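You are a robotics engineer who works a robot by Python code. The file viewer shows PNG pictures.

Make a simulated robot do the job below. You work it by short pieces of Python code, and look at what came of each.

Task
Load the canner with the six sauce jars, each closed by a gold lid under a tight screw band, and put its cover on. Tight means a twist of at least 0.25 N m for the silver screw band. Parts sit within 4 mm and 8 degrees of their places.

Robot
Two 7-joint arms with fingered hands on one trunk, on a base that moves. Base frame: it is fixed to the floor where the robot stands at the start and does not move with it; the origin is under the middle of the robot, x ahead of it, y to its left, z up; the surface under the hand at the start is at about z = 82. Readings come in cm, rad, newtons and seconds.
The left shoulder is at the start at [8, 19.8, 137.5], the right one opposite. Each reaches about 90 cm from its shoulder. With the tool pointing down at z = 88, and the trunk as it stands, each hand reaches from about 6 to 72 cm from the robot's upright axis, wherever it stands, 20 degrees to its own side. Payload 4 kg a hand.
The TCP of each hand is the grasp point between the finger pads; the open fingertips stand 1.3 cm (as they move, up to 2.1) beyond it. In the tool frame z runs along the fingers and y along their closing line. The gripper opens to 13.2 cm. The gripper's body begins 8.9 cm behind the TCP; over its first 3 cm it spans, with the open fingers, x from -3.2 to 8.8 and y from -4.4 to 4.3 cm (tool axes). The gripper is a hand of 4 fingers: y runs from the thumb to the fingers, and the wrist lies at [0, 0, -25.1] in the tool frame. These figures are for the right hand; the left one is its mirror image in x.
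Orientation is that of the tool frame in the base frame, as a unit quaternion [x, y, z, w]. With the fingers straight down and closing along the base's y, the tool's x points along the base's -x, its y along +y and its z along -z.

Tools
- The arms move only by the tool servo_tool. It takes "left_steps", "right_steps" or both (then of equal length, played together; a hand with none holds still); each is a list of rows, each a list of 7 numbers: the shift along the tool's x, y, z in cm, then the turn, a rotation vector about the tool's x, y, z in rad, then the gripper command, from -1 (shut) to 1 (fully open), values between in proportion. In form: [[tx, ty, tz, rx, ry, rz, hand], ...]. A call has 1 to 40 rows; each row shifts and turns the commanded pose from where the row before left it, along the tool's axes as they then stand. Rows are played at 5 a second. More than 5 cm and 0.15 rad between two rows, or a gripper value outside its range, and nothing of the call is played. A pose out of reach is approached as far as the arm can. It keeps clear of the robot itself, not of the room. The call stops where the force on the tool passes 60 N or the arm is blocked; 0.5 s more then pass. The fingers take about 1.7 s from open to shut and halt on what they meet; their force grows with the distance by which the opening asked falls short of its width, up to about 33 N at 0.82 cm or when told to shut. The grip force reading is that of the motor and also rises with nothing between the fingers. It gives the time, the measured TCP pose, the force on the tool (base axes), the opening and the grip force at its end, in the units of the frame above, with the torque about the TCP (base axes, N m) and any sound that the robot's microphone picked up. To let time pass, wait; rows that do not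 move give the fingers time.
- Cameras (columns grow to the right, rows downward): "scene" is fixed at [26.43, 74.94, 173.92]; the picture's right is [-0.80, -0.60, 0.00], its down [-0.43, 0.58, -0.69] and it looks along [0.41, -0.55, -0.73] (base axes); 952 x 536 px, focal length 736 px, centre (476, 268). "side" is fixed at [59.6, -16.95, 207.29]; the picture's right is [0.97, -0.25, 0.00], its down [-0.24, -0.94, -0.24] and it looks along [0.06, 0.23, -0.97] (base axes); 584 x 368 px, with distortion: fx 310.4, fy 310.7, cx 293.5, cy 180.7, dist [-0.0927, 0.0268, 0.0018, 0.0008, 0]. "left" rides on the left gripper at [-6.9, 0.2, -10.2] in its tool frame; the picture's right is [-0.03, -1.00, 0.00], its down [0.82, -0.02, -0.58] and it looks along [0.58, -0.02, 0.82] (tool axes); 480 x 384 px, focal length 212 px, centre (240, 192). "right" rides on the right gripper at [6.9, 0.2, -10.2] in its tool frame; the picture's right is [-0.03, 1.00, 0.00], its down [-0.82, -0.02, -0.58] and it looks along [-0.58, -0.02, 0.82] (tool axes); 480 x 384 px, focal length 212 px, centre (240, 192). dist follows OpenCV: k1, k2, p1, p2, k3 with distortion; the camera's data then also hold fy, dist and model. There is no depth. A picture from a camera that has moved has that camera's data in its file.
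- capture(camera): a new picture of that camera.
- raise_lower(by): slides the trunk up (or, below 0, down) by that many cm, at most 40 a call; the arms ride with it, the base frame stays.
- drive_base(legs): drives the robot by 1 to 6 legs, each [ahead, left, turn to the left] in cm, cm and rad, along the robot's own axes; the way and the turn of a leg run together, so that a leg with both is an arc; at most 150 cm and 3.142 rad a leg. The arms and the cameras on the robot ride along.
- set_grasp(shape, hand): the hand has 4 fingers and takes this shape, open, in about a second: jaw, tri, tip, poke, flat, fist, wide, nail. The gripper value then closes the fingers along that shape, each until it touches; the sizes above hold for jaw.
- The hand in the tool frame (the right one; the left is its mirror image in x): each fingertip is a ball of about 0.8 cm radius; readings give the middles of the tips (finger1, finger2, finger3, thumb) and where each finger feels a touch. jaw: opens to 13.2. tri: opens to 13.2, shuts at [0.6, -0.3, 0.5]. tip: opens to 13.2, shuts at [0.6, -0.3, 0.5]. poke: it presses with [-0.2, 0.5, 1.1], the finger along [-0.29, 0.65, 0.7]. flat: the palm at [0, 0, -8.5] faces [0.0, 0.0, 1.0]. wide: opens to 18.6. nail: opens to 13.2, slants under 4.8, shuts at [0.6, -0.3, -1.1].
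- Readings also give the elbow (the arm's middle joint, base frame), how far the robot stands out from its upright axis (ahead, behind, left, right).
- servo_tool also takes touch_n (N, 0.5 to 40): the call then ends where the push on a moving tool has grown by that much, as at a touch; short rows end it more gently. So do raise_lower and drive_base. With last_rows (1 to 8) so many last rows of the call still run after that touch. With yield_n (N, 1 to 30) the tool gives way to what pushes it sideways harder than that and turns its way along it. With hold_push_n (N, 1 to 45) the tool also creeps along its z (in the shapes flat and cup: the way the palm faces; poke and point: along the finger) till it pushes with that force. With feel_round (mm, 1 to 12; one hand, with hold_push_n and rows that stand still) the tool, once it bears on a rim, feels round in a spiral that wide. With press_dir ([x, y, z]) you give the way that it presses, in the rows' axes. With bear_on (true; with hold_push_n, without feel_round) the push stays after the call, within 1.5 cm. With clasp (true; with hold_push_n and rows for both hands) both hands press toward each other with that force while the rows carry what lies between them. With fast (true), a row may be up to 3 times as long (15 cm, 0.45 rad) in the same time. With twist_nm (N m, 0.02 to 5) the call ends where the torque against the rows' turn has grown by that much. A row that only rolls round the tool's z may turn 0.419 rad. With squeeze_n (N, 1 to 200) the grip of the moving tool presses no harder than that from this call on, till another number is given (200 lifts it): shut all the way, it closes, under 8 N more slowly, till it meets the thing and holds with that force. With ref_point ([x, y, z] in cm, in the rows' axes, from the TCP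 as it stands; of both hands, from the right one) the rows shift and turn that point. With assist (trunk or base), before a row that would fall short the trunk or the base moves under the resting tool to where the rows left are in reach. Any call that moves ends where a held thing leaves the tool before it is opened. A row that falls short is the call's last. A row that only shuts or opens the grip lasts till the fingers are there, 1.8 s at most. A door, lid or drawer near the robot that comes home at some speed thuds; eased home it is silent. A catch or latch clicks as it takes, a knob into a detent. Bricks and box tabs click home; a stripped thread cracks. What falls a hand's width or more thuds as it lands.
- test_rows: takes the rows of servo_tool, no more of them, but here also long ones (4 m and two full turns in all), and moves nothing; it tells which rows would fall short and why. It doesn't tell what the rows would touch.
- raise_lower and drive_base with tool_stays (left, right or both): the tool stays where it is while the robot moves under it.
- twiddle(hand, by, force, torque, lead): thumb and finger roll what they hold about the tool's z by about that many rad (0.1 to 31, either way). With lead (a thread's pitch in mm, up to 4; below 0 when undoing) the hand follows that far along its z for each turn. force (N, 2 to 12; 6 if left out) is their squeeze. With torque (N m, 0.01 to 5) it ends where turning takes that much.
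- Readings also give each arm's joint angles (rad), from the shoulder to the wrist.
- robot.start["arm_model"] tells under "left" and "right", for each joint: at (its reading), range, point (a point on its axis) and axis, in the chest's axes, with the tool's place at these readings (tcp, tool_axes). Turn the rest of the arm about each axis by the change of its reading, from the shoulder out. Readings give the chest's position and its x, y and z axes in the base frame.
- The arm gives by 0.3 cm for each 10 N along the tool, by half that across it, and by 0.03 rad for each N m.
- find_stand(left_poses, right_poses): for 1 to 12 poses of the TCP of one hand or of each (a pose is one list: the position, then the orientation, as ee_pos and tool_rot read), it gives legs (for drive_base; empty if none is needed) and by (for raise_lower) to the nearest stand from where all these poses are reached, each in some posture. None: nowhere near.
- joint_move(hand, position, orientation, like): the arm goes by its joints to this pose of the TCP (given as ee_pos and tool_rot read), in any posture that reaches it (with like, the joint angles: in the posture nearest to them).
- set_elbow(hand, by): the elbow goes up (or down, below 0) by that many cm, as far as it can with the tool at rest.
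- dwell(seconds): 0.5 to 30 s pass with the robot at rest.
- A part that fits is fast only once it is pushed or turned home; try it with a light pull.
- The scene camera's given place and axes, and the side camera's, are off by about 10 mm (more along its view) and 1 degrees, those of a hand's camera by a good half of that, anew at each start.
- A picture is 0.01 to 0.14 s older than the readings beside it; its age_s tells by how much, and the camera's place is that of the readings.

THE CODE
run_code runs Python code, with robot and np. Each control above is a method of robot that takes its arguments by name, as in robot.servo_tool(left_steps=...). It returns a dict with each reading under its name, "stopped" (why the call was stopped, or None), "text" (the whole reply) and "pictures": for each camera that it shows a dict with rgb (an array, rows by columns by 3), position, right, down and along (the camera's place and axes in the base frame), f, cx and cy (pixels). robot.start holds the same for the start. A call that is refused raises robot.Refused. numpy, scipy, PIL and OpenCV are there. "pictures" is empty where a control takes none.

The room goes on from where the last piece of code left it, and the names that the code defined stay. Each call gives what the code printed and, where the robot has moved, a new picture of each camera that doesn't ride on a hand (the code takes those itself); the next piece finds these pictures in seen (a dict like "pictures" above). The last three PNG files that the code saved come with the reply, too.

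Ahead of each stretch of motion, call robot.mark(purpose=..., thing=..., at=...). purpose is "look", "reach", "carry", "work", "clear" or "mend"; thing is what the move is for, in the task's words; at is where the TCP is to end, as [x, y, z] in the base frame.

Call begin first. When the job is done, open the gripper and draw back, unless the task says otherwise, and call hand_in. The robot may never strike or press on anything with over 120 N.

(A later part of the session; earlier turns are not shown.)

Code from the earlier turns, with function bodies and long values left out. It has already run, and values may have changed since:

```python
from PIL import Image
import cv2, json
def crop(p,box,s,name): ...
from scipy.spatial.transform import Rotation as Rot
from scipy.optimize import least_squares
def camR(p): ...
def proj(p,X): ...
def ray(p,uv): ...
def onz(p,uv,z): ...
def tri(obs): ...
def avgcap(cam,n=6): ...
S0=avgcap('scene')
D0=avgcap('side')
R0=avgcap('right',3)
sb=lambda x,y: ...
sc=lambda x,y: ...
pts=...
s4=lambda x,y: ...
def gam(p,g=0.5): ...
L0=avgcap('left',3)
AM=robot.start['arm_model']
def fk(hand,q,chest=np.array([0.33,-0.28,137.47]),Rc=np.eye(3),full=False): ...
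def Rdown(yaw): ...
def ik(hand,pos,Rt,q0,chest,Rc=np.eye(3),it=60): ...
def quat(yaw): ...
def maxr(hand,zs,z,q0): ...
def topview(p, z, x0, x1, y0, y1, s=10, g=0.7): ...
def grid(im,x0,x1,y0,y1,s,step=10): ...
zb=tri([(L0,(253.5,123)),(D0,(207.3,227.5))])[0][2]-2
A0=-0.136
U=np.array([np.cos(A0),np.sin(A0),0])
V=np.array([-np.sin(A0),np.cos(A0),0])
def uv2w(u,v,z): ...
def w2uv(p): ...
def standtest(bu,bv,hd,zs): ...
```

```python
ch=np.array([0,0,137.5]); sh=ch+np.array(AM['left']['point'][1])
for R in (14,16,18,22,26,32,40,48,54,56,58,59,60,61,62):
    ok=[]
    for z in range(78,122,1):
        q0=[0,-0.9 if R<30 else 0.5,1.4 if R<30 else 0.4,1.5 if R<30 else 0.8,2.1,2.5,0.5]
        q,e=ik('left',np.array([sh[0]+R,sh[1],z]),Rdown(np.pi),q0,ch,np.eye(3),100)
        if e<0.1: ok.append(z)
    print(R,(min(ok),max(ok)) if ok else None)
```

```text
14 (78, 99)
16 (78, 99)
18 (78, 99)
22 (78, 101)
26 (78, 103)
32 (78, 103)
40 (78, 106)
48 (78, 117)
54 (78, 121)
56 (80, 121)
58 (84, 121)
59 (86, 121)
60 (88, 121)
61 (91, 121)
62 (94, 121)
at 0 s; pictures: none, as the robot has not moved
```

```python
ST=dict(robot.start)
def upd(r):
    for k,v in r.items():
        if k!='pictures': ST[k]=v
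    return r
def pose(h='left'): return np.array(ST[h+'_ee_pos'],float),Rot.from_quat(ST[h+'_tool_rot']).as_matrix()
def yawof(R): return np.arctan2(-R[1,0],-R[0,0])
def wrap(a): return (a+np.pi)%(2*np.pi)-np.pi
G={'left':1.0,'right':1.0}
def gw(w): return float(np.clip(w/6.6-1,-1,1))
def dense(W,rad):
    W=[np.array(w,float) for w in W]; out=[W[0]]
    def line(a,b):
        for t in np.linspace(0,1,60)[1:]: out.append(a+(b-a)*t)
    for i in range(1,len(W)-1):
        l0=np.linalg.norm((W[i]-W[i-1])[:3])+1e-9; l1=np.linalg.norm((W[i+1]-W[i])[:3])+1e-9
        r=rad[i-1] if hasattr(rad,'__len__') else rad
        a=W[i]+(W[i-1]-W[i])*min(0.5 if i>1 else 0.9,r/l0); b=W[i]+(W[i+1]-W[i])*min(0.5 if i<len(W)-2 else 0.9,r/l1)
        line(out[-1].copy(),a)
        for t in np.linspace(0,1,40)[1:]: out.append((1-t)**2*a+2*t*(1-t)*W[i]+t*t*b)
    line(out[-1].copy(),W[-1]); return np.array(out)
def plan(wps,h='left',v=4.5,w=0.14,acc=1.2,rad=5,n=None,tilt=True):
    """wps: rows [x,y,z,yaw,grip]; yaw is unwrapped against the present yaw via yaw0()"""
    p0,R0_=pose(h); y0=yawof(R0_); y0=wps[0][3]+wrap(y0-wps[0][3]) if abs(y0-wps[0][3])>np.pi+0.3 else y0
    D=dense([[*p0,y0,G[h]]]+[list(x) for x in wps],rad)
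    dp=np.linalg.norm(np.diff(D[:,:3],axis=0),axis=1); dy=abs(np.diff(D[:,3]))
    ds=np.maximum(np.maximum(dp,dy*v/w),1e-7); s=np.r_[0,np.cumsum(ds)]
    d=np.diff(D[:,:3],axis=0)/ds[:,None]; k=np.r_[0,np.linalg.norm(np.diff(d,axis=0),axis=1)/(0.5*(ds[1:]+ds[:-1])+1e-3),0]
    vm=np.minimum(v,np.sqrt(2*acc/(k+1e-6))); vm=np.maximum(vm,min(v,1.0)); vm[0]=vm[-1]=min(v,0.4)
    for i in range(1,len(s)): vm[i]=min(vm[i],np.sqrt(vm[i-1]**2+2*acc*ds[i-1]))
    for i in range(len(s)-2,-1,-1): vm[i]=min(vm[i],np.sqrt(vm[i+1]**2+2*acc*ds[i]))
    t=np.r_[0,np.cumsum(ds/(0.5*(vm[1:]+vm[:-1])))]
    N=max(1,int(np.ceil(t[-1]))) if n is None else n
    Q=np.stack([np.interp(np.linspace(0,t[-1],N+1),t,D[:,j]) for j in range(5)],1)
    e=Rot.from_matrix(R0_@Rdown(y0).T).as_rotvec()
    rows=[]; Rp=R0_; pp=p0
    for i in range(1,N+1):
        Rn=Rot.from_rotvec(e*((1-i/N) if tilt else 1)).as_matrix()@Rdown(Q[i,3])
        rows.append([float(x) for x in (*(Rp.T@(Q[i,:3]-pp)),*Rot.from_matrix(Rp.T@Rn).as_rotvec(),np.clip(Q[i,4],-1,1))]); Rp=Rn; pp=Q[i,:3]
    return rows
def show(r=None,h='left'):
    p,R=pose(h)
    print('t%.1f'%ST['time'],'stop:',ST.get('stopped'),'| pos',p,'yaw %.3f'%yawof(R),'z',np.round(R[:,2]*100,1)[:2],'F',ST[h+'_force'],'T',ST[h+'_wrist_torque'],'w',ST[h+'_width'],'gf',ST[h+'_grasp_force'],'q',np.array(ST[h+'_joint angles']),'chest',ST['chest position'][2])
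    if r is not None:
        for l in r['text'].split('\n'):
            if not l.startswith(('left_','right_','time','trunk tr','robot x','stands','chest','at ')): print('   >',l)
def run(rows,h='left',quiet=False,**k):
    for i in range(0,len(rows),40):
        r=upd(robot.servo_tool(**{h+'_steps':rows[i:i+40]},**k)); G[h]=rows[i:i+40][-1][6]
        if r['stopped']: break
    if not quiet: show(r,h)
    return r
Lr=plan([[34,18.6,102,np.pi-0.01,1]],'left')
Rr=plan([[24,-32,100,0,1]],'right',n=len(Lr))
print(len(Lr),np.abs(np.array(Lr)).max(0),np.abs(np.array(Rr)).max(0))
print(robot.test_rows(left_steps=Lr,right_steps=Rr)['text'])
```

```text
26 [0.   0.   0.14 0.   0.   0.14 1.  ] [1.72 1.26 0.37 0.   0.   0.   1.  ]
right hand would fall short: row 17, 18, 19, 20, 21, 22, 23, 24, 25, 26 (row 17: the arm would meet the robot's body; short by 0.7 cm and 0.0 rad; no clear posture reaches the last pose from here; it does with the base 7.1 cm ahead and 7.1 to the left; it does with the tool turned by [-0.524, 0.0, 0.0] rad about the base axes; with assist the robot looks for a place from which the rows are in reach)
left fingertips at the last pose, as now bent (base frame): [[32.1, 11.3, 101.5], [35.7, 11.2, 101.5], [35.9, 26.0, 101.5], [32.3, 26.1, 101.5]]
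right fingertips at the last pose, as now bent (base frame): [[22.0, -24.6, 99.7], [25.6, -24.6, 99.7], [25.6, -39.4, 99.7], [22.0, -39.4, 99.7]]
at 0 s; pictures: scene, side
```

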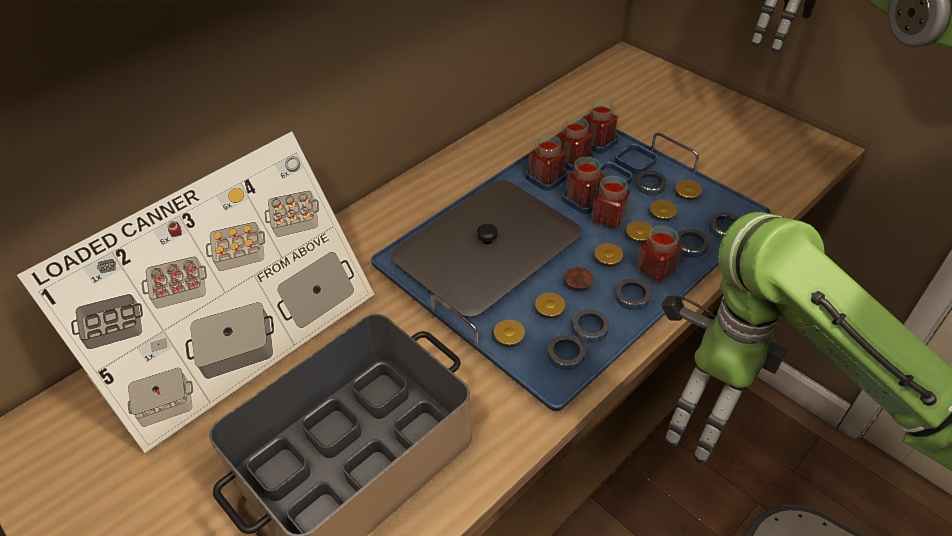

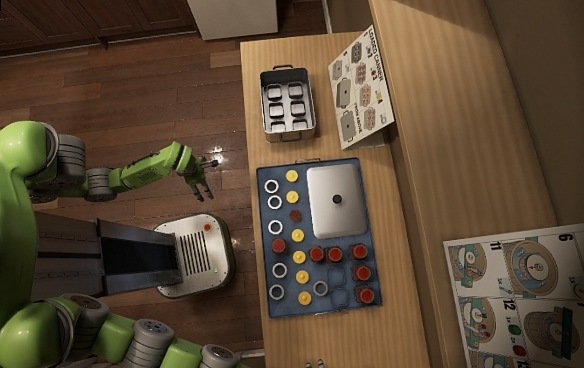

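```python
def longrows(wps,h='left'):
    pp,Rp=pose(h); rows=[]; yp=yawof(Rp)
    for x in wps:
        n=int(abs(x[3]-yp)//2.5)+1; p0=pp
        for i in range(1,n+1):
            Rn=Rdown(yp+(x[3]-yp)*i/n); pn=p0+(np.array(x[:3])-p0)*i/n
            rows.append([float(a) for a in (*(Rp.T@(pn-pp)),*Rot.from_matrix(Rp.T@Rn).as_rotvec(),1.0)]); Rp=Rn; pp=pn
        yp=x[3]
    return rows
def tst(wps,h='left'):
    t=robot.test_rows(**{h+'_steps':longrows(wps,h)})['text']
    return ' '.join(l for l in t.split('\n') if 'fingertips' not in l and not l.startswith('at '))[:230]
for p in ([26,-22,98],[30,-25,98],[24,-20,96],[26,-26,96],[28,-30,97],[20,-21,96]):
    print(p,tst([[40,-28,101,0],p+[0]],'right'))
def rel(bu,bv,hd,u,v,z,psi):
    d=Rot.from_euler('z',-hd).apply([u-bu,v-bv,0]); return [d[0],d[1],z,psi-hd]
T={'jar6':(84.9,-25.5,88),'FL':(69.9,62.4,88),'NL':(60.5,62.4,88),'NR':(60.5,44.6,88),'bandB':(55.5,13.5,84),'bandA':(54.9,20.1,84),'bandC':(54.6,3.5,84),'lidA':(63.6,23.5,84),'bandE':(53.4,-21.4,84),'jar1':(55.6,-4.2,88)}
for k,(u,v,z) in T.items():
    s=(25.5,-3.7,-0.349)
    print(k,np.array(rel(*s,u,v,z,np.pi)),tst([[40,20,100,2.4],rel(*s,u,v,z+(13 if z>85 else 8),np.pi),rel(*s,u,v,z,np.pi)]))
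```

```text
[26, -22, 98] right hand would fall short: row 2 (row 2: the arm would meet the robot's body; short by 15.3 cm and 0.0 rad; the last pose is in reach with the trunk moved by 5.0 cm; with assist the robot looks for a place from which the rows ar
[30, -25, 98] right hand would fall short: row 2 (row 2: the arm would meet the robot's body; short by 10.6 cm and 0.0 rad; the last pose is in reach with the trunk moved by 5.0 cm; with assist the robot looks for a place from which the rows ar
[24, -20, 96] right hand would fall short: row 2 (row 2: the arm would meet the robot's body; short by 18.3 cm and 0.0 rad; another posture of the arm reaches the last pose; with assist the robot looks for a place from which the rows are in rea
[26, -26, 96] right hand would fall short: row 2 (row 2: the arm would meet the robot's body; short by 13.8 cm and 0.0 rad; the last pose is in reach with the trunk moved by 5.0 cm; with assist the robot looks for a place from which the rows ar
[28, -30, 97] right hand would fall short: row 2 (row 2: the arm would meet the robot's body; short by 11.6 cm and 0.0 rad; the last pose is in reach with the trunk moved by 5.0 cm; with assist the robot looks for a place from which the rows ar
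[20, -21, 96] right hand would fall short: row 2 (row 2: the arm would meet the robot's body; short by 21.6 cm and 0.0 rad; another posture of the arm reaches the last pose; with assist the robot looks for a place from which the rows are in rea
jar6 [63.27 -0.17 88.    3.49] every row is in reach
FL [19.12 77.3  88.    3.49] left hand would fall short: row 2, 3 (row 2: the arm would meet the robot's body; short by 57.5 cm and 1.03 rad; another posture of the arm reaches the last pose; with assist the robot looks for a place from which the rows are in 
NL [10.29 74.08 88.    3.49] left hand would fall short: row 2, 3 (row 2: the arm would meet the robot's body; short by 58.2 cm and 1.03 rad; another posture of the arm reaches the last pose; with assist the robot looks for a place from which the rows are in 
NR [16.37 57.36 88.    3.49] left hand would fall short: row 2, 3 (row 2: the arm would meet the robot's body; short by 40.5 cm and 1.012 rad; another posture of the arm reaches the last pose; with assist the robot looks for a place from which the rows are in
bandB [22.31 26.42 84.    3.49] left hand would fall short: row 2, 3 (row 2: the arm would meet the robot's body; short by 12.8 cm and 0.681 rad; no clear posture reaches the last pose from here; it does with the base 7.1 cm ahead and 7.1 to the left; it does wi
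bandA [19.49 32.42 84.    3.49] left hand would fall short: row 2, 3 (row 2: the arm would meet the robot's body; short by 19.9 cm and 0.855 rad; no clear posture reaches the last pose from here; it does with the base 10.0 cm ahead and 0.0 to the left; it does w
bandC [24.88 16.72 84.    3.49] every row is in reach
lidA [26.5  38.59 84.    3.49] left hand would fall short: row 2, 3 (row 2: the arm would meet the robot's body; short by 20.3 cm and 0.908 rad; another posture of the arm reaches the last pose; with assist the robot looks for a place from which the rows are in
bandE [32.27 -7.09 84.    3.49] every row is in reach
jar1 [28.46  9.82 88.    3.49] every row is in reach
at 0 s; pictures: scene, side
```

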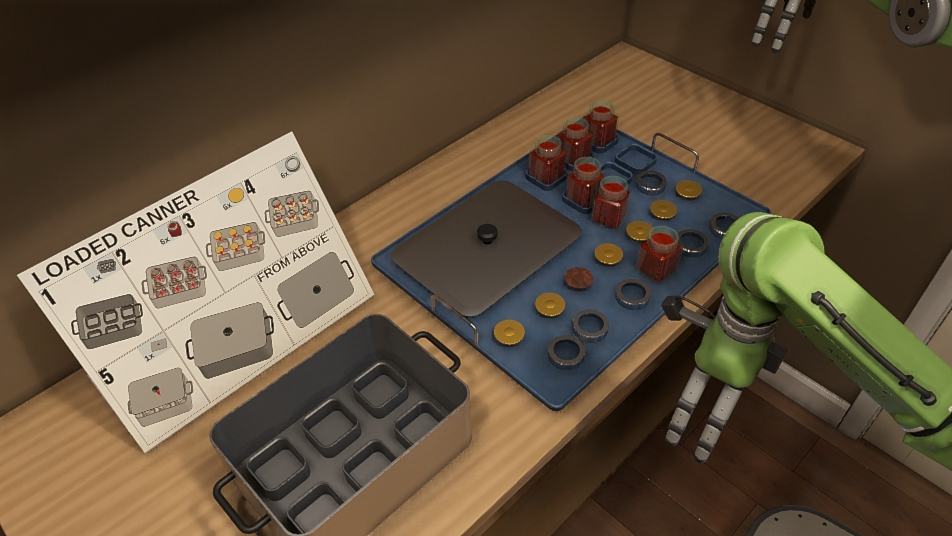

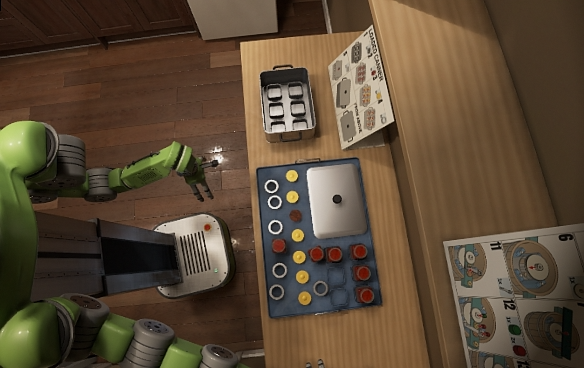

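```python
import re
shx,shy=8.03,19.66
def pol(R,az,z,psi=None): 
    a=np.radians(az); return [shx+R*np.cos(a),shy+R*np.sin(a),z,np.pi+a*0.5 if psi is None else psi]
for z in (84,90,100):
    out=[]
    for az in (-60,-30,0,10,20,30,40,50,60,75):
        wp=[[56,20,100,1.2],pol(50,0,z,2.4),pol(50,az/2,z),pol(50,az,z),pol(14,az,z)]
        t=tst(wp); m=re.search(r'\(row (\d+): (.*?); short by ([\d.]+)',t)
        out.append('%d:%s'%(az,'ok' if not m else 'r%s %.0f %s'%(m[1],14+float(m[3]),m[2][-6:])))
    print(z,out)
```

```text
84 ['-60:ok', '-30:ok', '0:ok', '10:r5 20 s body', '20:r5 20 s body', '30:r5 19 s body', '40:r5 20 s body', '50:r5 18 s body', '60:ok', '75:ok']
90 ['-60:ok', '-30:ok', '0:ok', '10:r5 20 s body', '20:r5 18 s body', '30:r5 18 s body', '40:r5 19 s body', '50:r5 17 s body', '60:ok', '75:ok']
100 ['-60:ok', '-30:ok', '0:r5 15 ulder)', '10:r5 32 s body', '20:r5 31 s body', '30:r5 31 s body', '40:r5 32 s body', '50:r5 30 s body', '60:ok', '75:r5 15 ulder)']
at 0 s; pictures: scene, side
```

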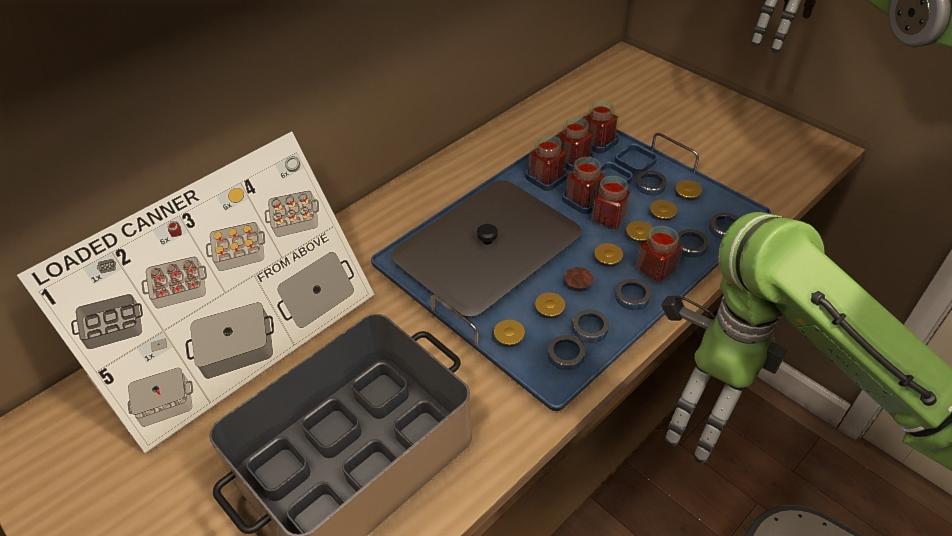

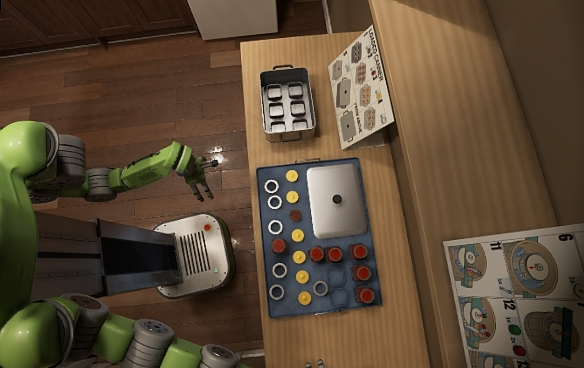

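```python
Lr=plan([[34,18.6,101.5,np.pi-0.01,1]],'left')
Rr=plan([[27,-49,97,0,1],[13,-36,94,0,1]],'right',n=len(Lr),rad=9)
print(robot.test_rows(left_steps=Lr,right_steps=Rr)['text'])
s1=(25.5,-3.7,-0.349); s2=(25.5,2.3,0)
for k,(u,v) in {'FL':(69.9,62.4),'NL':(60.5,62.4),'NR':(60.5,44.6)}.items():
    print(k,tst([[45,20,100,2.4],rel(*s1,78,12,101,np.pi),rel(*s1,u,v,101,np.pi),rel(*s1,u,v,87,np.pi)]))
    print(k,tst([[45,20,100,2.4],rel(*s2,70,22,97,np.pi),rel(*s2,u,v,98,np.pi),rel(*s2,u,v,90,np.pi)]))
for k,(u,v) in {'bandB':(55.5,13.5),'bandA':(54.9,20.1),'lidA':(63.6,23.5),'bandF':(69.1,-21.7),'lidF':(62.7,-24.5),'bandE':(53.4,-21.4)}.items():
    print(k,tst([[45,20,100,2.4],rel(*s2,u,v,93,np.pi),rel(*s2,u,v,83.5,np.pi)]))
```

```text
every row is in reach
left fingertips at the last pose, as now bent (base frame): [[32.1, 11.3, 101.0], [35.7, 11.2, 101.0], [35.9, 26.0, 101.0], [32.3, 26.1, 101.0]]
right fingertips at the last pose, as now bent (base frame): [[11.0, -28.6, 93.6], [14.6, -28.6, 93.6], [14.6, -43.4, 93.6], [11.0, -43.4, 93.6]]
FL every row is in reach
FL every row is in reach
NL every row is in reach
NL every row is in reach
NR every row is in reach
NR every row is in reach
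bandB every row is in reach
bandA every row is in reach
lidA every row is in reach
bandF every row is in reach
lidF every row is in reach
bandE every row is in reach
at 0 s; pictures: scene, side
```

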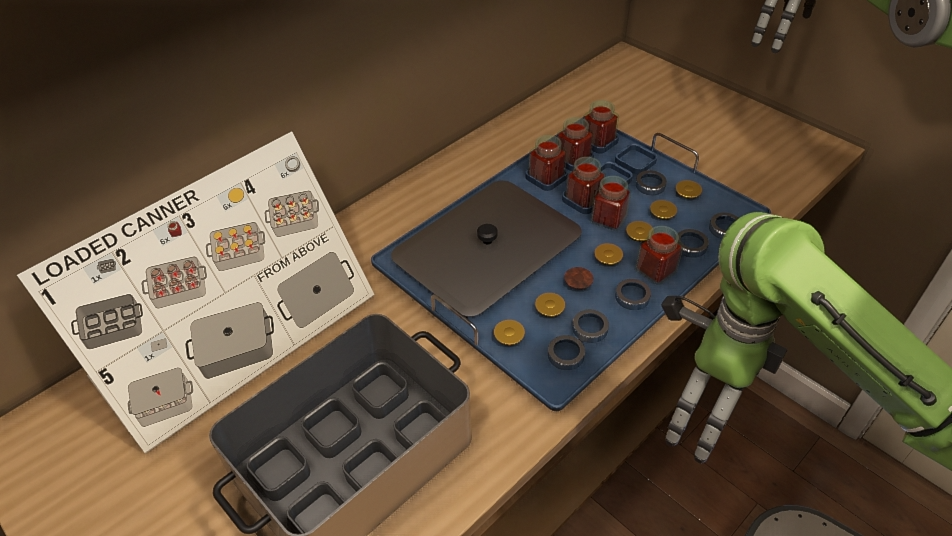

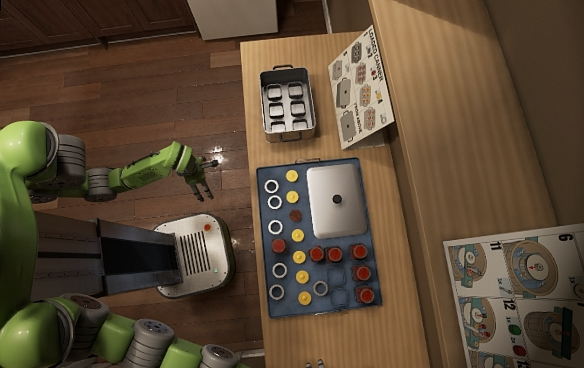

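```python
robot.mark(purpose='reach',thing='first sauce jar',at=[63.6,-6.5,101.5])
r=upd(robot.servo_tool(left_steps=Lr,right_steps=Rr)); show(r); show(None,'right')
VIEWS={}
def snap(name,n=3):
    p=avgcap('left',n); p['tcp'],p['Rt']=pose(); p['tips']=np.array(ST['left_fingertips']); VIEWS[name]=p; return p
snap('v0')
if not r['stopped']:
    x,y,hd=ST['robot x, y, heading']; th=-0.485-hd
    d=Rot.from_euler('z',-hd).apply([24.77-x,-7.13-y,0])[:2]
    M=np.array([[np.sin(th),-(1-np.cos(th))],[1-np.cos(th),np.sin(th)]])/th
    leg=[*map(float,np.linalg.solve(M,d)),float(th)]; print(leg)
    r=upd(robot.drive_base(legs=[leg])); show(r); print(ST['robot x, y, heading'],ST['right_ee_pos'])
    crop(snap('v1'),(0,0,480,384),2.5,'a.png')
```

```text
t5.7 stop: None | pos [ 34.07  18.59 101.46] yaw 3.128 z [-0.2  0.2] F [-0.1, -0.6, -0.8] T [0.0, 0.0, 0.0] w 13.21 gf 0.1 q [-0.04 -0.96  1.47  1.56  1.83  2.88  0.29] chest 137.87
   > left joints allow a turn about the tool's z of: [3.491, -2.618]
   > right joints allow a turn about the tool's z of: [4.014, -2.269]
t5.7 stop: None | pos [ 12.91 -35.86  94.13] yaw -0.000 z [-0.2  0. ] F [0.1, 0.3, -0.5] T [0.02, 0.03, -0.01] w 13.2 gf 0.0 q [ 1.28 -0.93  0.77  2.13  2.07  2.61 -0.78] chest 137.87
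[26.00657119912733, -1.005722051650303, -0.489]
t7.8 stop: None | pos [ 63.3   -6.46 101.54] yaw 2.636 z [ 0. -0.] F [0.7, -0.2, 1.0] T [0.02, 0.02, 0.0] w 13.21 gf 0.2 q [-0.04 -0.97  1.47  1.56  1.83  2.88  0.29] chest 137.82
[24.59, -6.83, -0.495] [19.1, -44.74, 94.15]
at 8 s; pictures: scene, side, a.png
```

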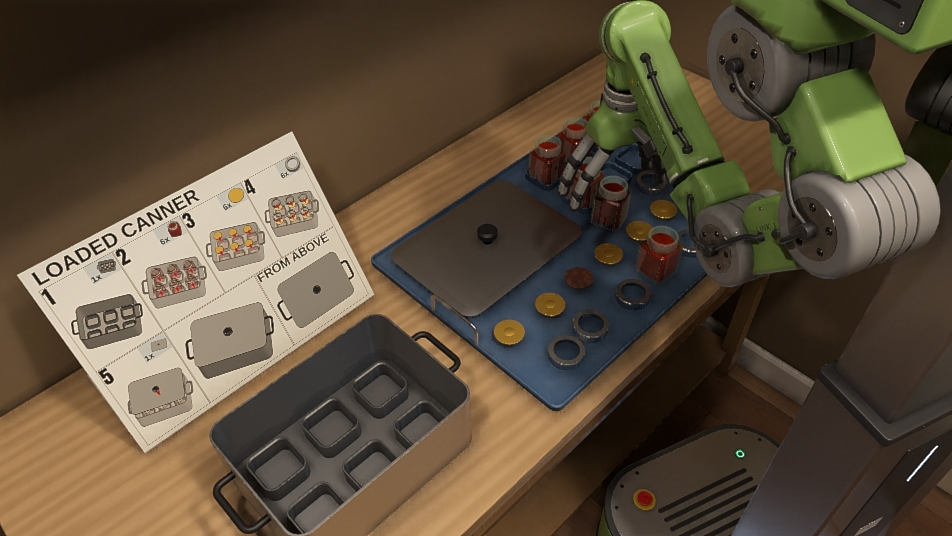

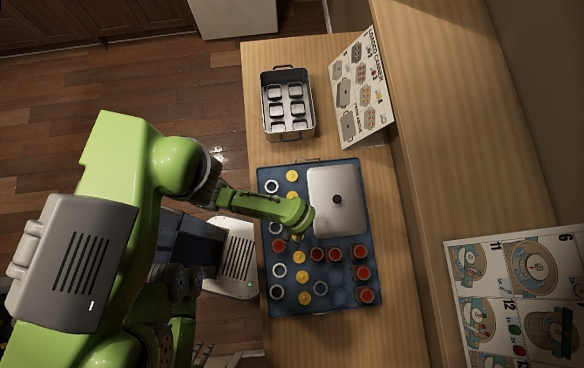

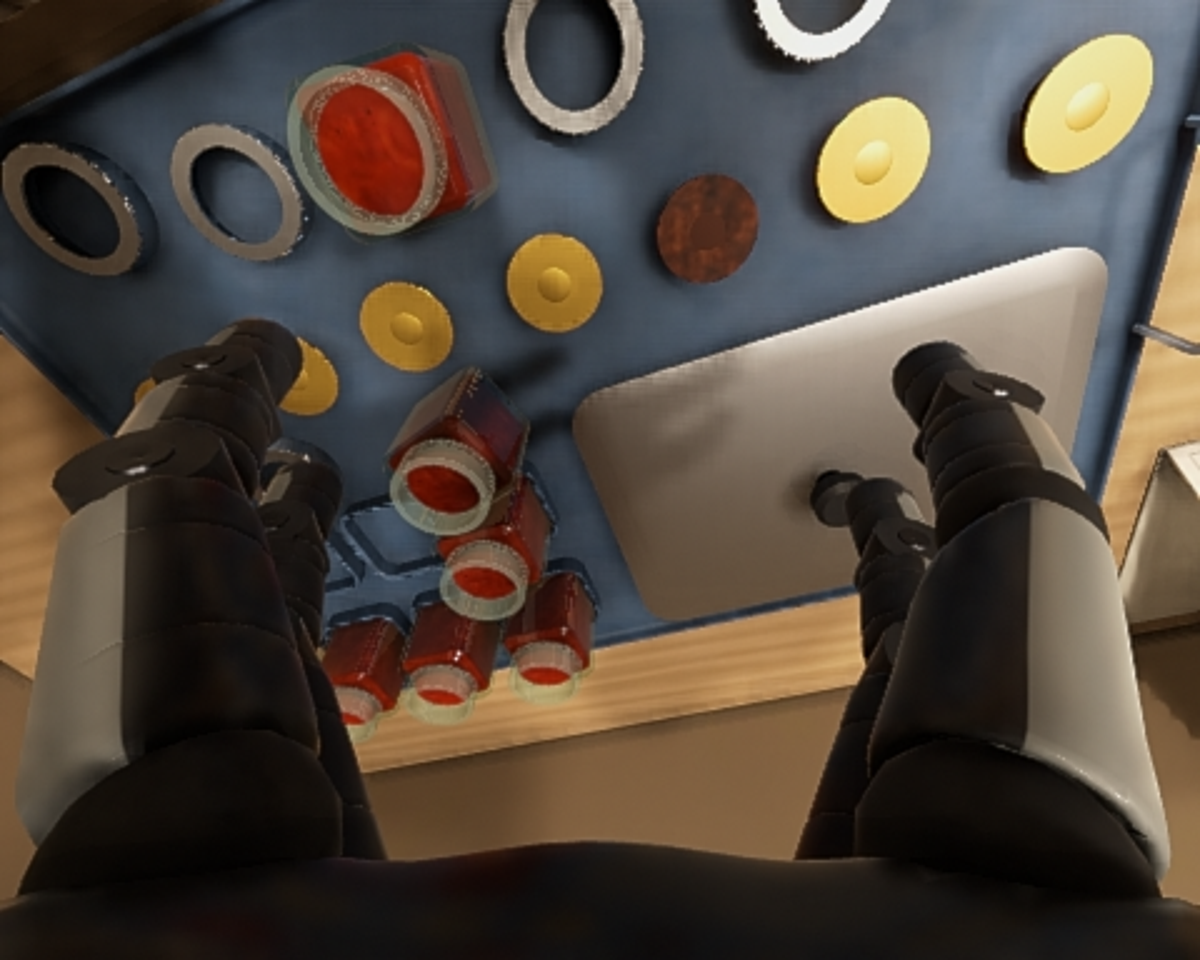

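```python
S1=avgcap('scene'); D1=avgcap('side')
crop(VIEWS['v0'],(0,0,480,384),2,'a.png')
crop(VIEWS['v1'],(100,0,260,110),7,'b.png')
crop(VIEWS['v1'],(120,135,260,300),6,'c.png')
```

```text
at 8 s; pictures: a.png, b.png, c.png
```

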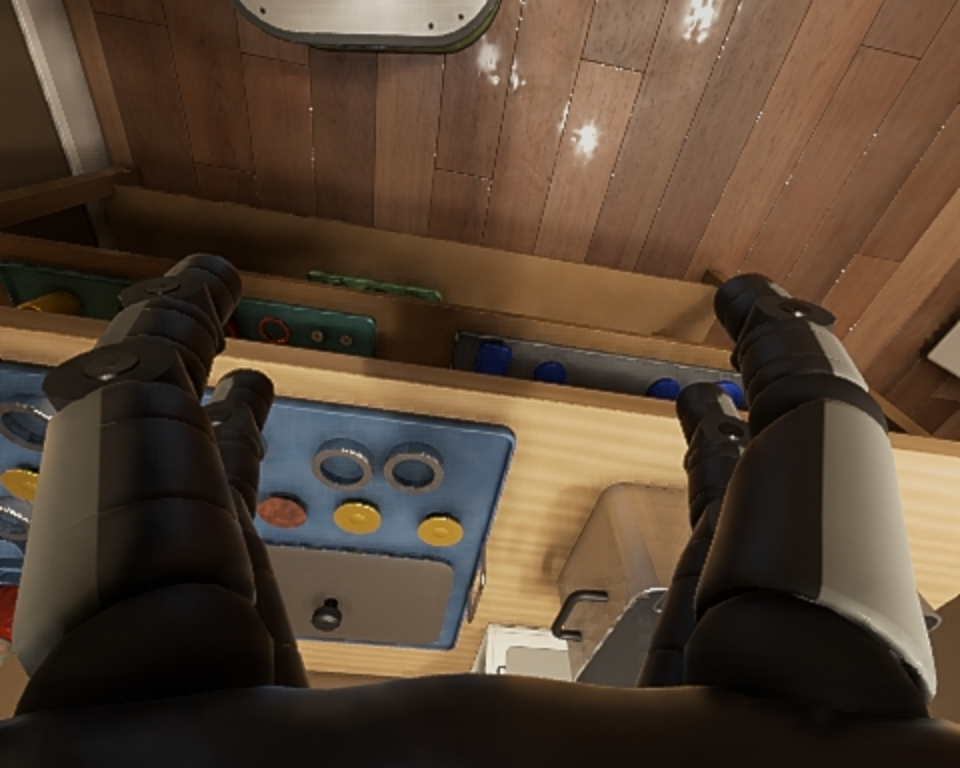

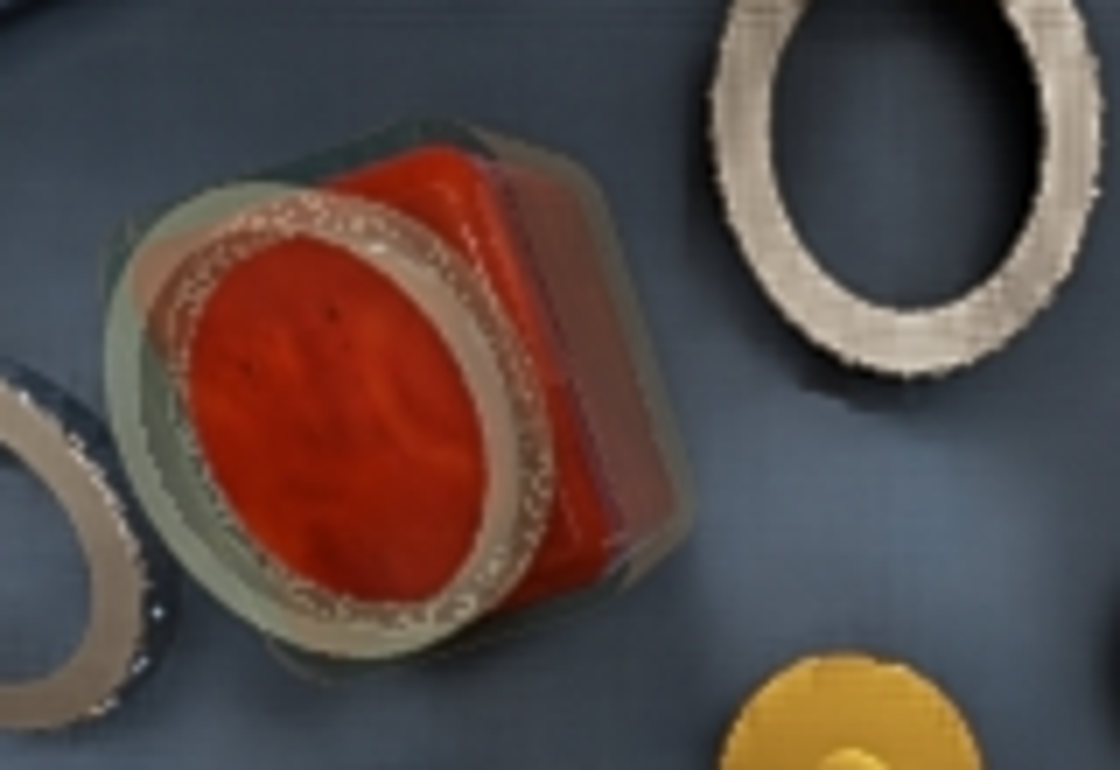

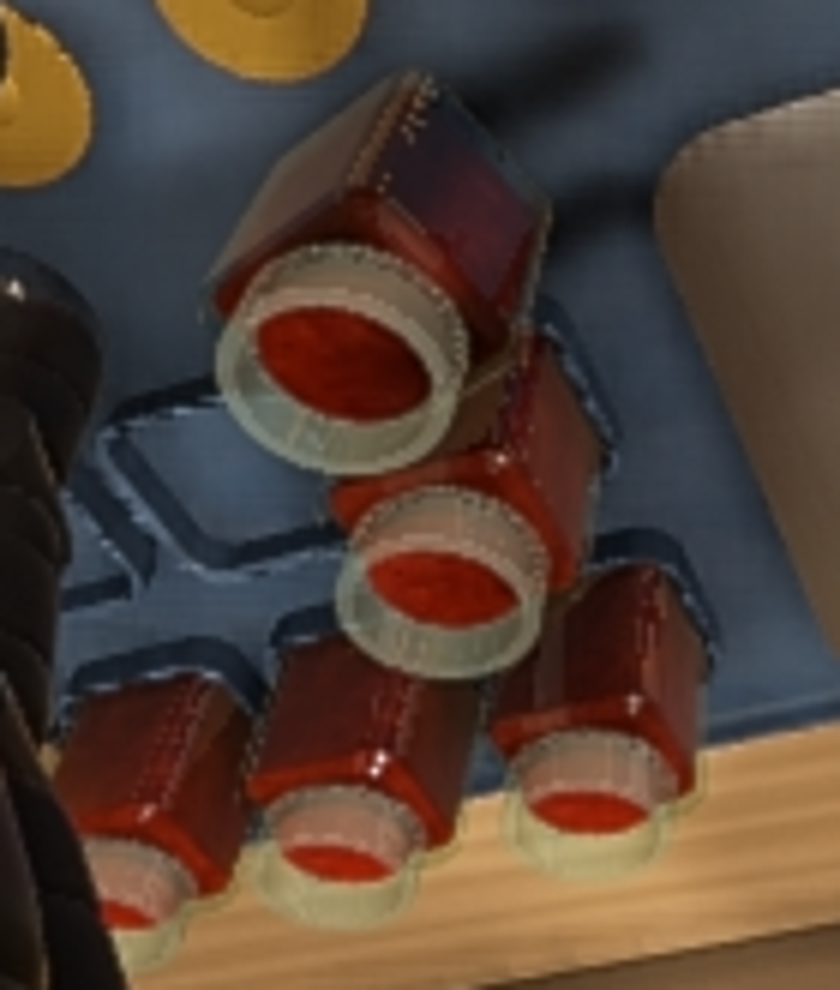

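```python
from scipy.ndimage import map_coordinates, gaussian_filter
CAL={'scene':np.zeros(6),'side':np.zeros(6),'left':np.zeros(6),'right':np.zeros(6)}
for p in (S0,S1): p['cam']='scene'
for p in (D0,D1): p['cam']='side'
R0['cam']='right'
def cc(p,cal=None):
    c=(cal or CAL)[p.get('cam','left')]; R=camR(p); u,_,vt=np.linalg.svd(R); R=u@vt
    q=dict(p); q['position']=p['position']+R.T@c[:3]; R2=Rot.from_rotvec(c[3:]).as_matrix().T@R
    q['right'],q['down'],q['along']=R2; q['cx']=p['cx']-0.5; q['cy']=p['cy']-0.5   # pixel-centre convention
    return q
def circ(c,r,n=48,a0=0,a1=2*np.pi):
    t=np.linspace(a0,a1,n,endpoint=False); return np.array(c)+r*np.stack([np.cos(t),np.sin(t),0*t],1)
def rays(p,uv):
    uv=np.atleast_2d(np.array(uv,float))
    if 'dist' in p:
        K=np.array([[p['f'],0,p['cx']],[0,p['fy'],p['cy']],[0,0,1.]]); xy=cv2.undistortPoints(uv[:,None,:],K,np.array(p['dist']))[:,0]
    else: xy=(uv-[p['cx'],p['cy']])/p['f']
    return np.c_[xy,np.ones(len(xy))]@camR(p)
def onzs(p,uv,z):
    d=rays(p,uv); return p['position']+d*((z-p['position'][2])/d[:,2])[:,None]
def goldch(rgb):
    a=rgb.astype(float); return (a[...,0]+a[...,1])/2-a[...,2]
def goldblobs(p,thr=45,minA=40):
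    g=goldch(p['rgb']); a=p['rgb'].astype(float)
    m=((g>thr)&(a[...,1]>0.6*a[...,0])).astype(np.uint8)
    return m
def edges(p,pts3,ch,w=4,sign=-1,closed=True,minstep=4):
    """sub-pixel edge along the normals of the projected outline; sign -1: value falls outward"""
    q=cc(p); uv=proj(q,pts3); t=np.roll(uv,-1,0)-np.roll(uv,1,0); n=np.stack([t[:,1],-t[:,0]],1); n/=np.linalg.norm(n,axis=1)[:,None]
    if np.mean(np.sum(n*(uv-uv.mean(0)),1))<0: n=-n
    s=np.arange(-w,w+0.01,0.2); out=[]
    H,W=ch.shape
    for a,b in zip(uv,n):
        X=a+s[:,None]*b
        if X[:,0].min()<1 or X[:,1].min()<1 or X[:,0].max()>W-2 or X[:,1].max()>H-2: continue
        v=map_coordinates(ch,[X[:,1],X[:,0]],order=1); v=gaussian_filter(v,2.0,mode='nearest'); d=np.gradient(v)/0.2
        d=abs(d) if sign==0 else d*sign
        i=np.argmax(d)
        if 1<i<len(s)-2 and d[i]>minstep:
            k=d>0.5*d[i]; lo=hi=i
            while lo>0 and k[lo-1]: lo-=1
            while hi<len(s)-1 and k[hi+1]: hi+=1
            out.append(a+b*np.sum(s[lo:hi+1]*d[lo:hi+1])/np.sum(d[lo:hi+1]))
    return np.array(out)
def circres(q,uv,c,r):
    X=onzs(q,uv,c[2]); d=X[:,:2]-c[:2]; Y=np.c_[c[:2]+r*d/np.linalg.norm(d,axis=1)[:,None],np.full(len(X),c[2])]
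    T=np.c_[-d[:,1],d[:,0],0*d[:,0]]; T/=np.linalg.norm(T,axis=1)[:,None]
    a=proj(q,Y); t=proj(q,Y+0.01*T)-a; t/=np.linalg.norm(t,axis=1)[:,None]
    return (uv-a)[:,0]*t[:,1]-(uv-a)[:,1]*t[:,0]
def fitcirc(p,uv,c,r=None,r0=2.4):
    q=cc(p)
    f=lambda x:circres(q,uv,np.array([x[0],x[1],c[2]]),x[2] if r is None else r)
    s=least_squares(f,[c[0],c[1],r0] if r is None else [c[0],c[1]],loss='cauchy',f_scale=0.4)
    return np.array([s.x[0],s.x[1],c[2]]),(s.x[2] if r is None else r),s.fun
def lidobs(p,px,z=83.7,r=2.4):
    c=onzs(cc(p),[px],z)[0]; ch=goldch(p['rgb'])
    for w in (5,2.5):
        uv=edges(p,circ(c,r),ch,w); c,r,res=fitcirc(p,uv,c,r0=r)
    return uv[abs(res)<1.0],c,r,np.median(abs(res))
v0,v1=VIEWS['v0'],VIEWS['v1']
seeds=[(S0,{k:sb(*pts[k][0]) for k in ('lidA','lidB','lidC','lidD','lidE','lidF')}),(D0,{k:sc(*pts[k][1]) for k in ('lidA','lidB','lidC','lidD','lidE','lidF')}),
(R0,{'lidF':(399,111),'lidE':(447,117)}),(v0,{'lidA':(220,265),'lidB':(179,258)}),(v1,{'lidA':(435,42),'lidB':(349,64),'lidC':(222,113),'lidD':(162,130)})]
COBS=[]
for p,d in seeds:
    for k,px in d.items():
        uv,c,r,e=lidobs(p,px); COBS.append((p,k,uv)); print(p.get('cam','left'),k,len(uv),c,'r%.2f e%.2f'%(r,e))
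```

```text
scene lidA 48 [65.15 14.42 83.7 ] r2.43 e0.11
scene lidB 48 [63.13  5.81 83.7 ] r2.44 e0.20
scene lidC 48 [61.27 -9.84 83.7 ] r2.46 e0.20
scene lidD 42 [ 59.66 -18.17  83.7 ] r2.46 e0.16
scene lidE 48 [ 58.95 -25.82  83.7 ] r2.46 e0.22
scene lidF 48 [ 57.73 -33.8   83.7 ] r2.47 e0.29
side lidA 48 [67.22 15.01 83.7 ] r2.43 e0.03
side lidB 48 [65.2   6.42 83.7 ] r2.43 e0.02
side lidC 48 [63.39 -9.04 83.7 ] r2.40 e0.07
side lidD 48 [ 61.8  -17.26  83.7 ] r2.40 e0.07
side lidE 48 [ 61.1  -24.78  83.7 ] r2.40 e0.06
side lidF 48 [ 59.96 -32.59  83.7 ] r2.40 e0.02
right lidF 48 [ 60.15 -32.28  83.7 ] r2.58 e0.11
right lidE 48 [ 61.36 -24.22  83.7 ] r2.57 e0.19
left lidA 48 [66.36 14.84 83.7 ] r2.44 e0.18
left lidB 48 [64.21  6.31 83.7 ] r2.44 e0.20
left lidA 48 [66.99 15.54 83.7 ] r2.49 e0.14
left lidB 48 [64.85  6.92 83.7 ] r2.49 e0.09
left lidC 48 [62.84 -8.69 83.7 ] r2.45 e0.08
left lidD 48 [ 61.14 -16.9   83.7 ] r2.45 e0.09
at 8 s; pictures: none, as the robot has not moved
```

```python
def overlay(p,curves,box=None,s=3,name='a.png',g=0.8,pts2=None,ret=False):
    q=cc(p); H,W=p['rgb'].shape[:2]
    if box is None: box=(0,0,W,H)
    box=tuple(int(b) for b in box)
    im=np.array(Image.fromarray(gam(p,g)).crop(box).resize((int((box[2]-box[0])*s),int((box[3]-box[1])*s)),Image.BICUBIC))
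    cols=[(0,255,0),(0,255,255),(255,0,255),(255,255,0),(255,255,255),(0,128,255)]
    for i,c in enumerate(curves):
        uv=(proj(q,c)+0.5-box[:2])*s-0.5
        for a in uv:
            if abs(a).max()<5000: cv2.circle(im,tuple(int(round(x*4)) for x in a),4,cols[i%6],-1,cv2.LINE_AA,2)
    if pts2 is not None:
        for a in (np.array(pts2)+0.5-box[:2])*s-0.5: cv2.circle(im,tuple(int(round(x*4)) for x in a),5,(255,0,0),-1,cv2.LINE_AA,2)
    if ret: return im
    Image.fromarray(im).save(name)
def ballsil(p,c,r,n=36):
    o=cc(p)['position']; d=c-o; L=np.linalg.norm(d); d/=L; a=np.cross(d,[0,0,1.]); a/=np.linalg.norm(a); b=np.cross(d,a)
    t=np.linspace(0,2*np.pi,n,endpoint=False); return c-d*r*r/L+r*np.sqrt(1-r*r/L/L)*(np.outer(np.cos(t),a)+np.outer(np.sin(t),b))
tw=lambda p:p['tcp']+p['tips']@p['Rt'].T
overlay(v0,[ballsil(v0,c,0.8) for c in tw(v0)],(20,110,180,260),6,'a.png',0.5)
overlay(v0,[ballsil(v0,c,0.8) for c in tw(v0)],(310,110,470,260),6,'b.png',0.5)
print(v0['Rt'].T@(v0['position']-v0['tcp']),v1['Rt'].T@(v1['position']-v1['tcp']),camR(v0)@v0['Rt'],camR(v1)@v1['Rt'])
```

```text
[ -6.92   0.09 -10.16] [ -6.98   0.05 -10.18] [[-0.03 -1.    0.  ]
 [ 0.82 -0.02 -0.58]
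 [ 0.58 -0.01  0.82]] [[-0.03 -1.   -0.  ]
 [ 0.82 -0.02 -0.58]
 [ 0.58 -0.02  0.82]]
at 8 s; pictures: a.png, b.png
```

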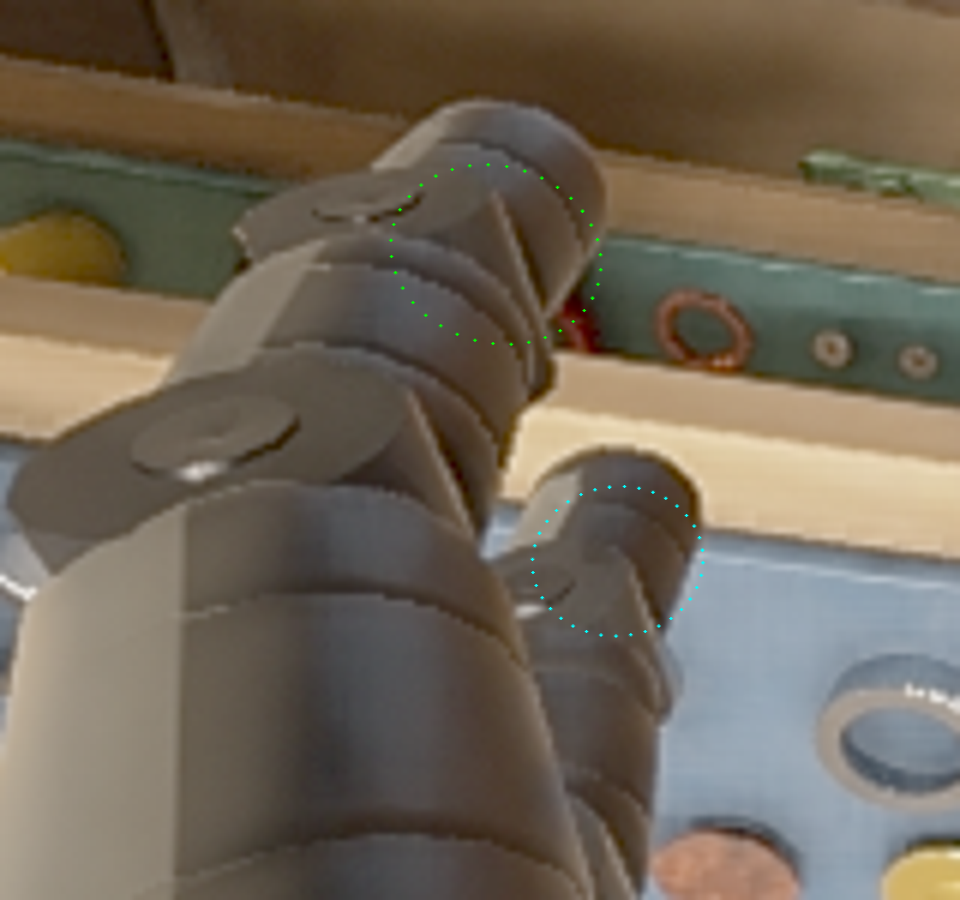

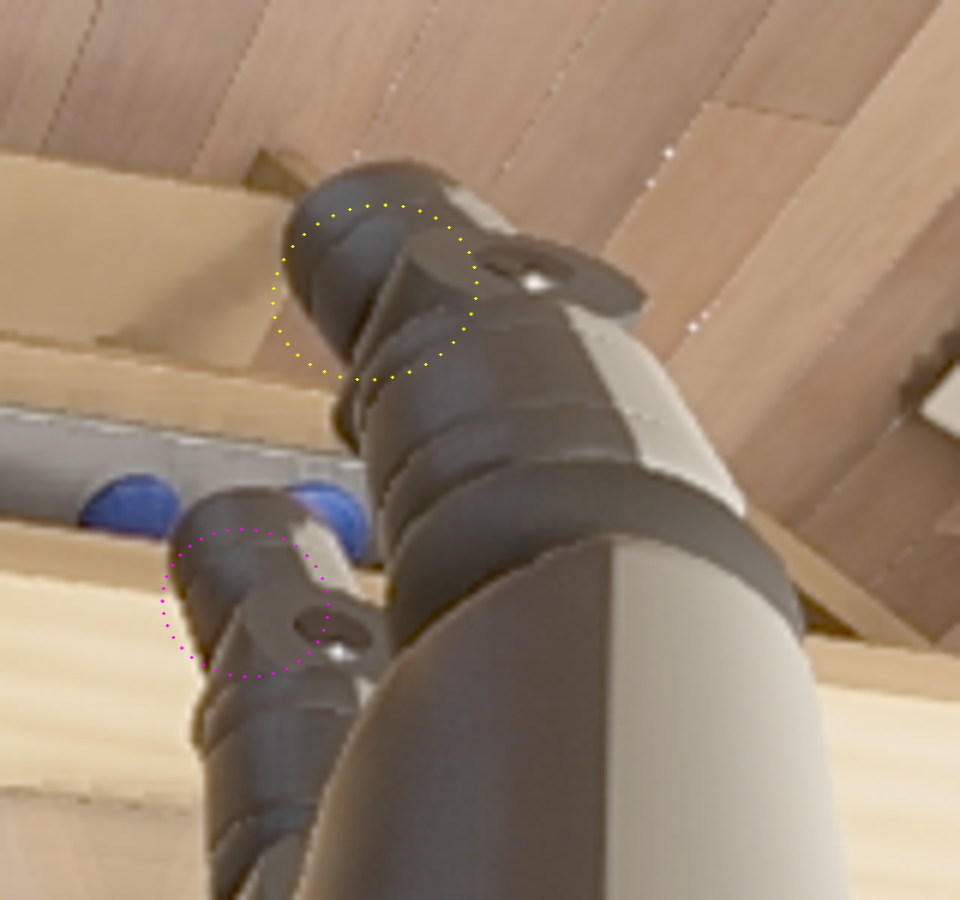

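```python
def Z(box,s,L): return np.array(box[:2])+(np.array(L,float)+0.5)/s-0.5
TOBS=[(v0,0,Z((20,110),6,[(450,104),(490,98),(535,107),(575,133),(598,165),(606,200)])),
(v0,1,Z((20,110),6,[(570,459),(615,447),(660,457),(690,480),(701,510)])),
(v0,3,Z((310,110),6,[(410,161),(370,161),(325,178),(295,207),(283,245)])),
(v0,2,Z((310,110),6,[(270,489),(235,487),(200,500),(175,527),(168,555)]))]
OBJ={k:np.array(v,float) for k,v in {'lidA':(66.5,15),'lidB':(64.5,6.5),'lidC':(62.5,-9),'lidD':(61,-17),'lidE':(60.3,-24.6),'lidF':(59.2,-32.4)}.items()}
CLS={'lid':np.array([83.7,2.42])}   # z, r
POBS={}  # name -> list of (view, uv)
PTS={}
VD={}   # small per-view pose errors of hand pictures
def vcal(p,cal,vd):
    c=dict(cal); k=p.get('cam','left')
    if id(p) in vd: c[k]=cal[k]+vd[id(p)]
    return cc(p,c)
def cls(k): return re.match(r'[a-z]+',k)[0]
def BA(verbose=True):
    cams=list(CAL); ok=list(OBJ); ck=list(CLS); pk=list(POBS)
    for k in pk:
        if k not in PTS: PTS[k]=tri([(cc(p),np.array(uv,float)) for p,uv in POBS[k]])[0]
    hv=list({id(p) for p,_,_ in COBS if p.get('cam','left')=='left'})
    x0=np.concatenate([CAL[c] for c in cams]+[OBJ[k] for k in ok]+[CLS[k] for k in ck]+[PTS[k] for k in pk]+[VD.get(i,np.zeros(6)) for i in hv]+[[0.8]])
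    def un(x):
        i=0; out=[]
        for keys,n in ((cams,6),(ok,2),(ck,2),(pk,3),(hv,6)):
            out.append({k:x[i+n*j:i+n*j+n] for j,k in enumerate(keys)}); i+=n*len(keys)
        return out+[x[-1]]
    def f(x,parts=False):
        cal,ob,cl,pt,vd,tr=un(x); R=[]; cache={}
        def Q(p):
            if id(p) not in cache: cache[id(p)]=vcal(p,cal,vd)
            return cache[id(p)]
        for p,k,uv in COBS:
            z,r=cl[cls(k)]; R.append(circres(Q(p),uv,np.r_[ob[k],z],r)/0.3/np.sqrt(max(1,len(uv)/5)))
        for k in pk:
            for p,uv in POBS[k]: R.append((proj(Q(p),pt[k])[0]-uv)/0.6)
        for p,i,uv in TOBS:
            q=cc(p,cal); d=rays(q,uv); d/=np.linalg.norm(d,axis=1)[:,None]; c=tw(p)[i]-q['position']
            R.append((np.linalg.norm(np.cross(d,c),axis=1)-tr)/0.12)
        for c in cams:
            s=1 if c in('scene','side') else 0.55; R.append(cal[c]/(s*np.array([0.8,0.8,1.3,0.012,0.012,0.012])))
        for i in hv: R.append(vd[i]/np.array([0.05,0.05,0.05,0.002,0.002,0.002]))
        R.append([(tr-0.8)/0.05])
        return R if parts else np.concatenate(R)
    s=least_squares(f,x0,loss='soft_l1',f_scale=1.5,x_scale='jac',max_nfev=25)
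    cal,ob,cl,pt,vd,tr=un(s.x); CAL.update(cal); OBJ.update(ob); CLS.update(cl); PTS.update(pt); VD.update(vd)
    sd=un(np.sqrt(np.diag(np.linalg.pinv(s.jac.T@s.jac))))
    if verbose:
        for c in cams: print(c,CAL[c][:3],np.degrees(CAL[c][3:]),'sd',sd[0][c][:3],np.degrees(sd[0][c][3:]))
        print({k:np.round(v,2).tolist() for k,v in OBJ.items()}); print({k:np.round(v,2).tolist() for k,v in CLS.items()},'sd',sd[2],'tip r',tr,'cost',s.cost,len(s.fun))
        print({k:np.round(v,2).tolist() for k,v in PTS.items()})
    return f(s.x,True)
res=BA()
print([round(float(np.sqrt(np.mean(np.square(r)))),1) for r in res])
```

```text
scene [ 0.06 -1.47 -0.95] [-0.36 -0.99  0.3 ] sd [0.58 0.8  0.67] [0.38 0.28 0.26]
side [-0.06 -0.13 -0.95] [-0.01 -0.04  0.1 ] sd [0.71 0.68 0.51] [0.31 0.32 0.23]
left [-0.06  0.44  0.06] [-0.18  0.09 -0.57] sd [0.07 0.08 0.1 ] [0.22 0.18 0.18]
right [ 0.43 -0.47  0.76] [ 0.23  0.01 -0.09] sd [0.3  0.29 0.31] [0.37 0.32 0.3 ]
{'lidA': [67.08, 15.08], 'lidB': [65.04, 6.5], 'lidC': [63.21, -9.09], 'lidD': [61.6, -17.34], 'lidE': [60.89, -24.92], 'lidF': [59.71, -32.73]}
{'lid': [83.94, 2.46]} sd {'lid': array([0.17, 0.01])} tip r 0.7958333306212932 cost 32.153109018215545 1012
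{}
[0.2, 0.2, 0.2, 0.3, 0.3, 0.3, 0.1, 0.1, 0.2, 0.2, 0.2, 0.2, 0.3, 0.3, 0.3, 0.3, 0.3, 0.2, 0.1, 0.2, 0.2, 0.8, 0.1, 0.3, 1.0, 0.3, 0.8, 0.8, 0.3, 0.4, 0.1]
at 8 s; pictures: none, as the robot has not moved
```

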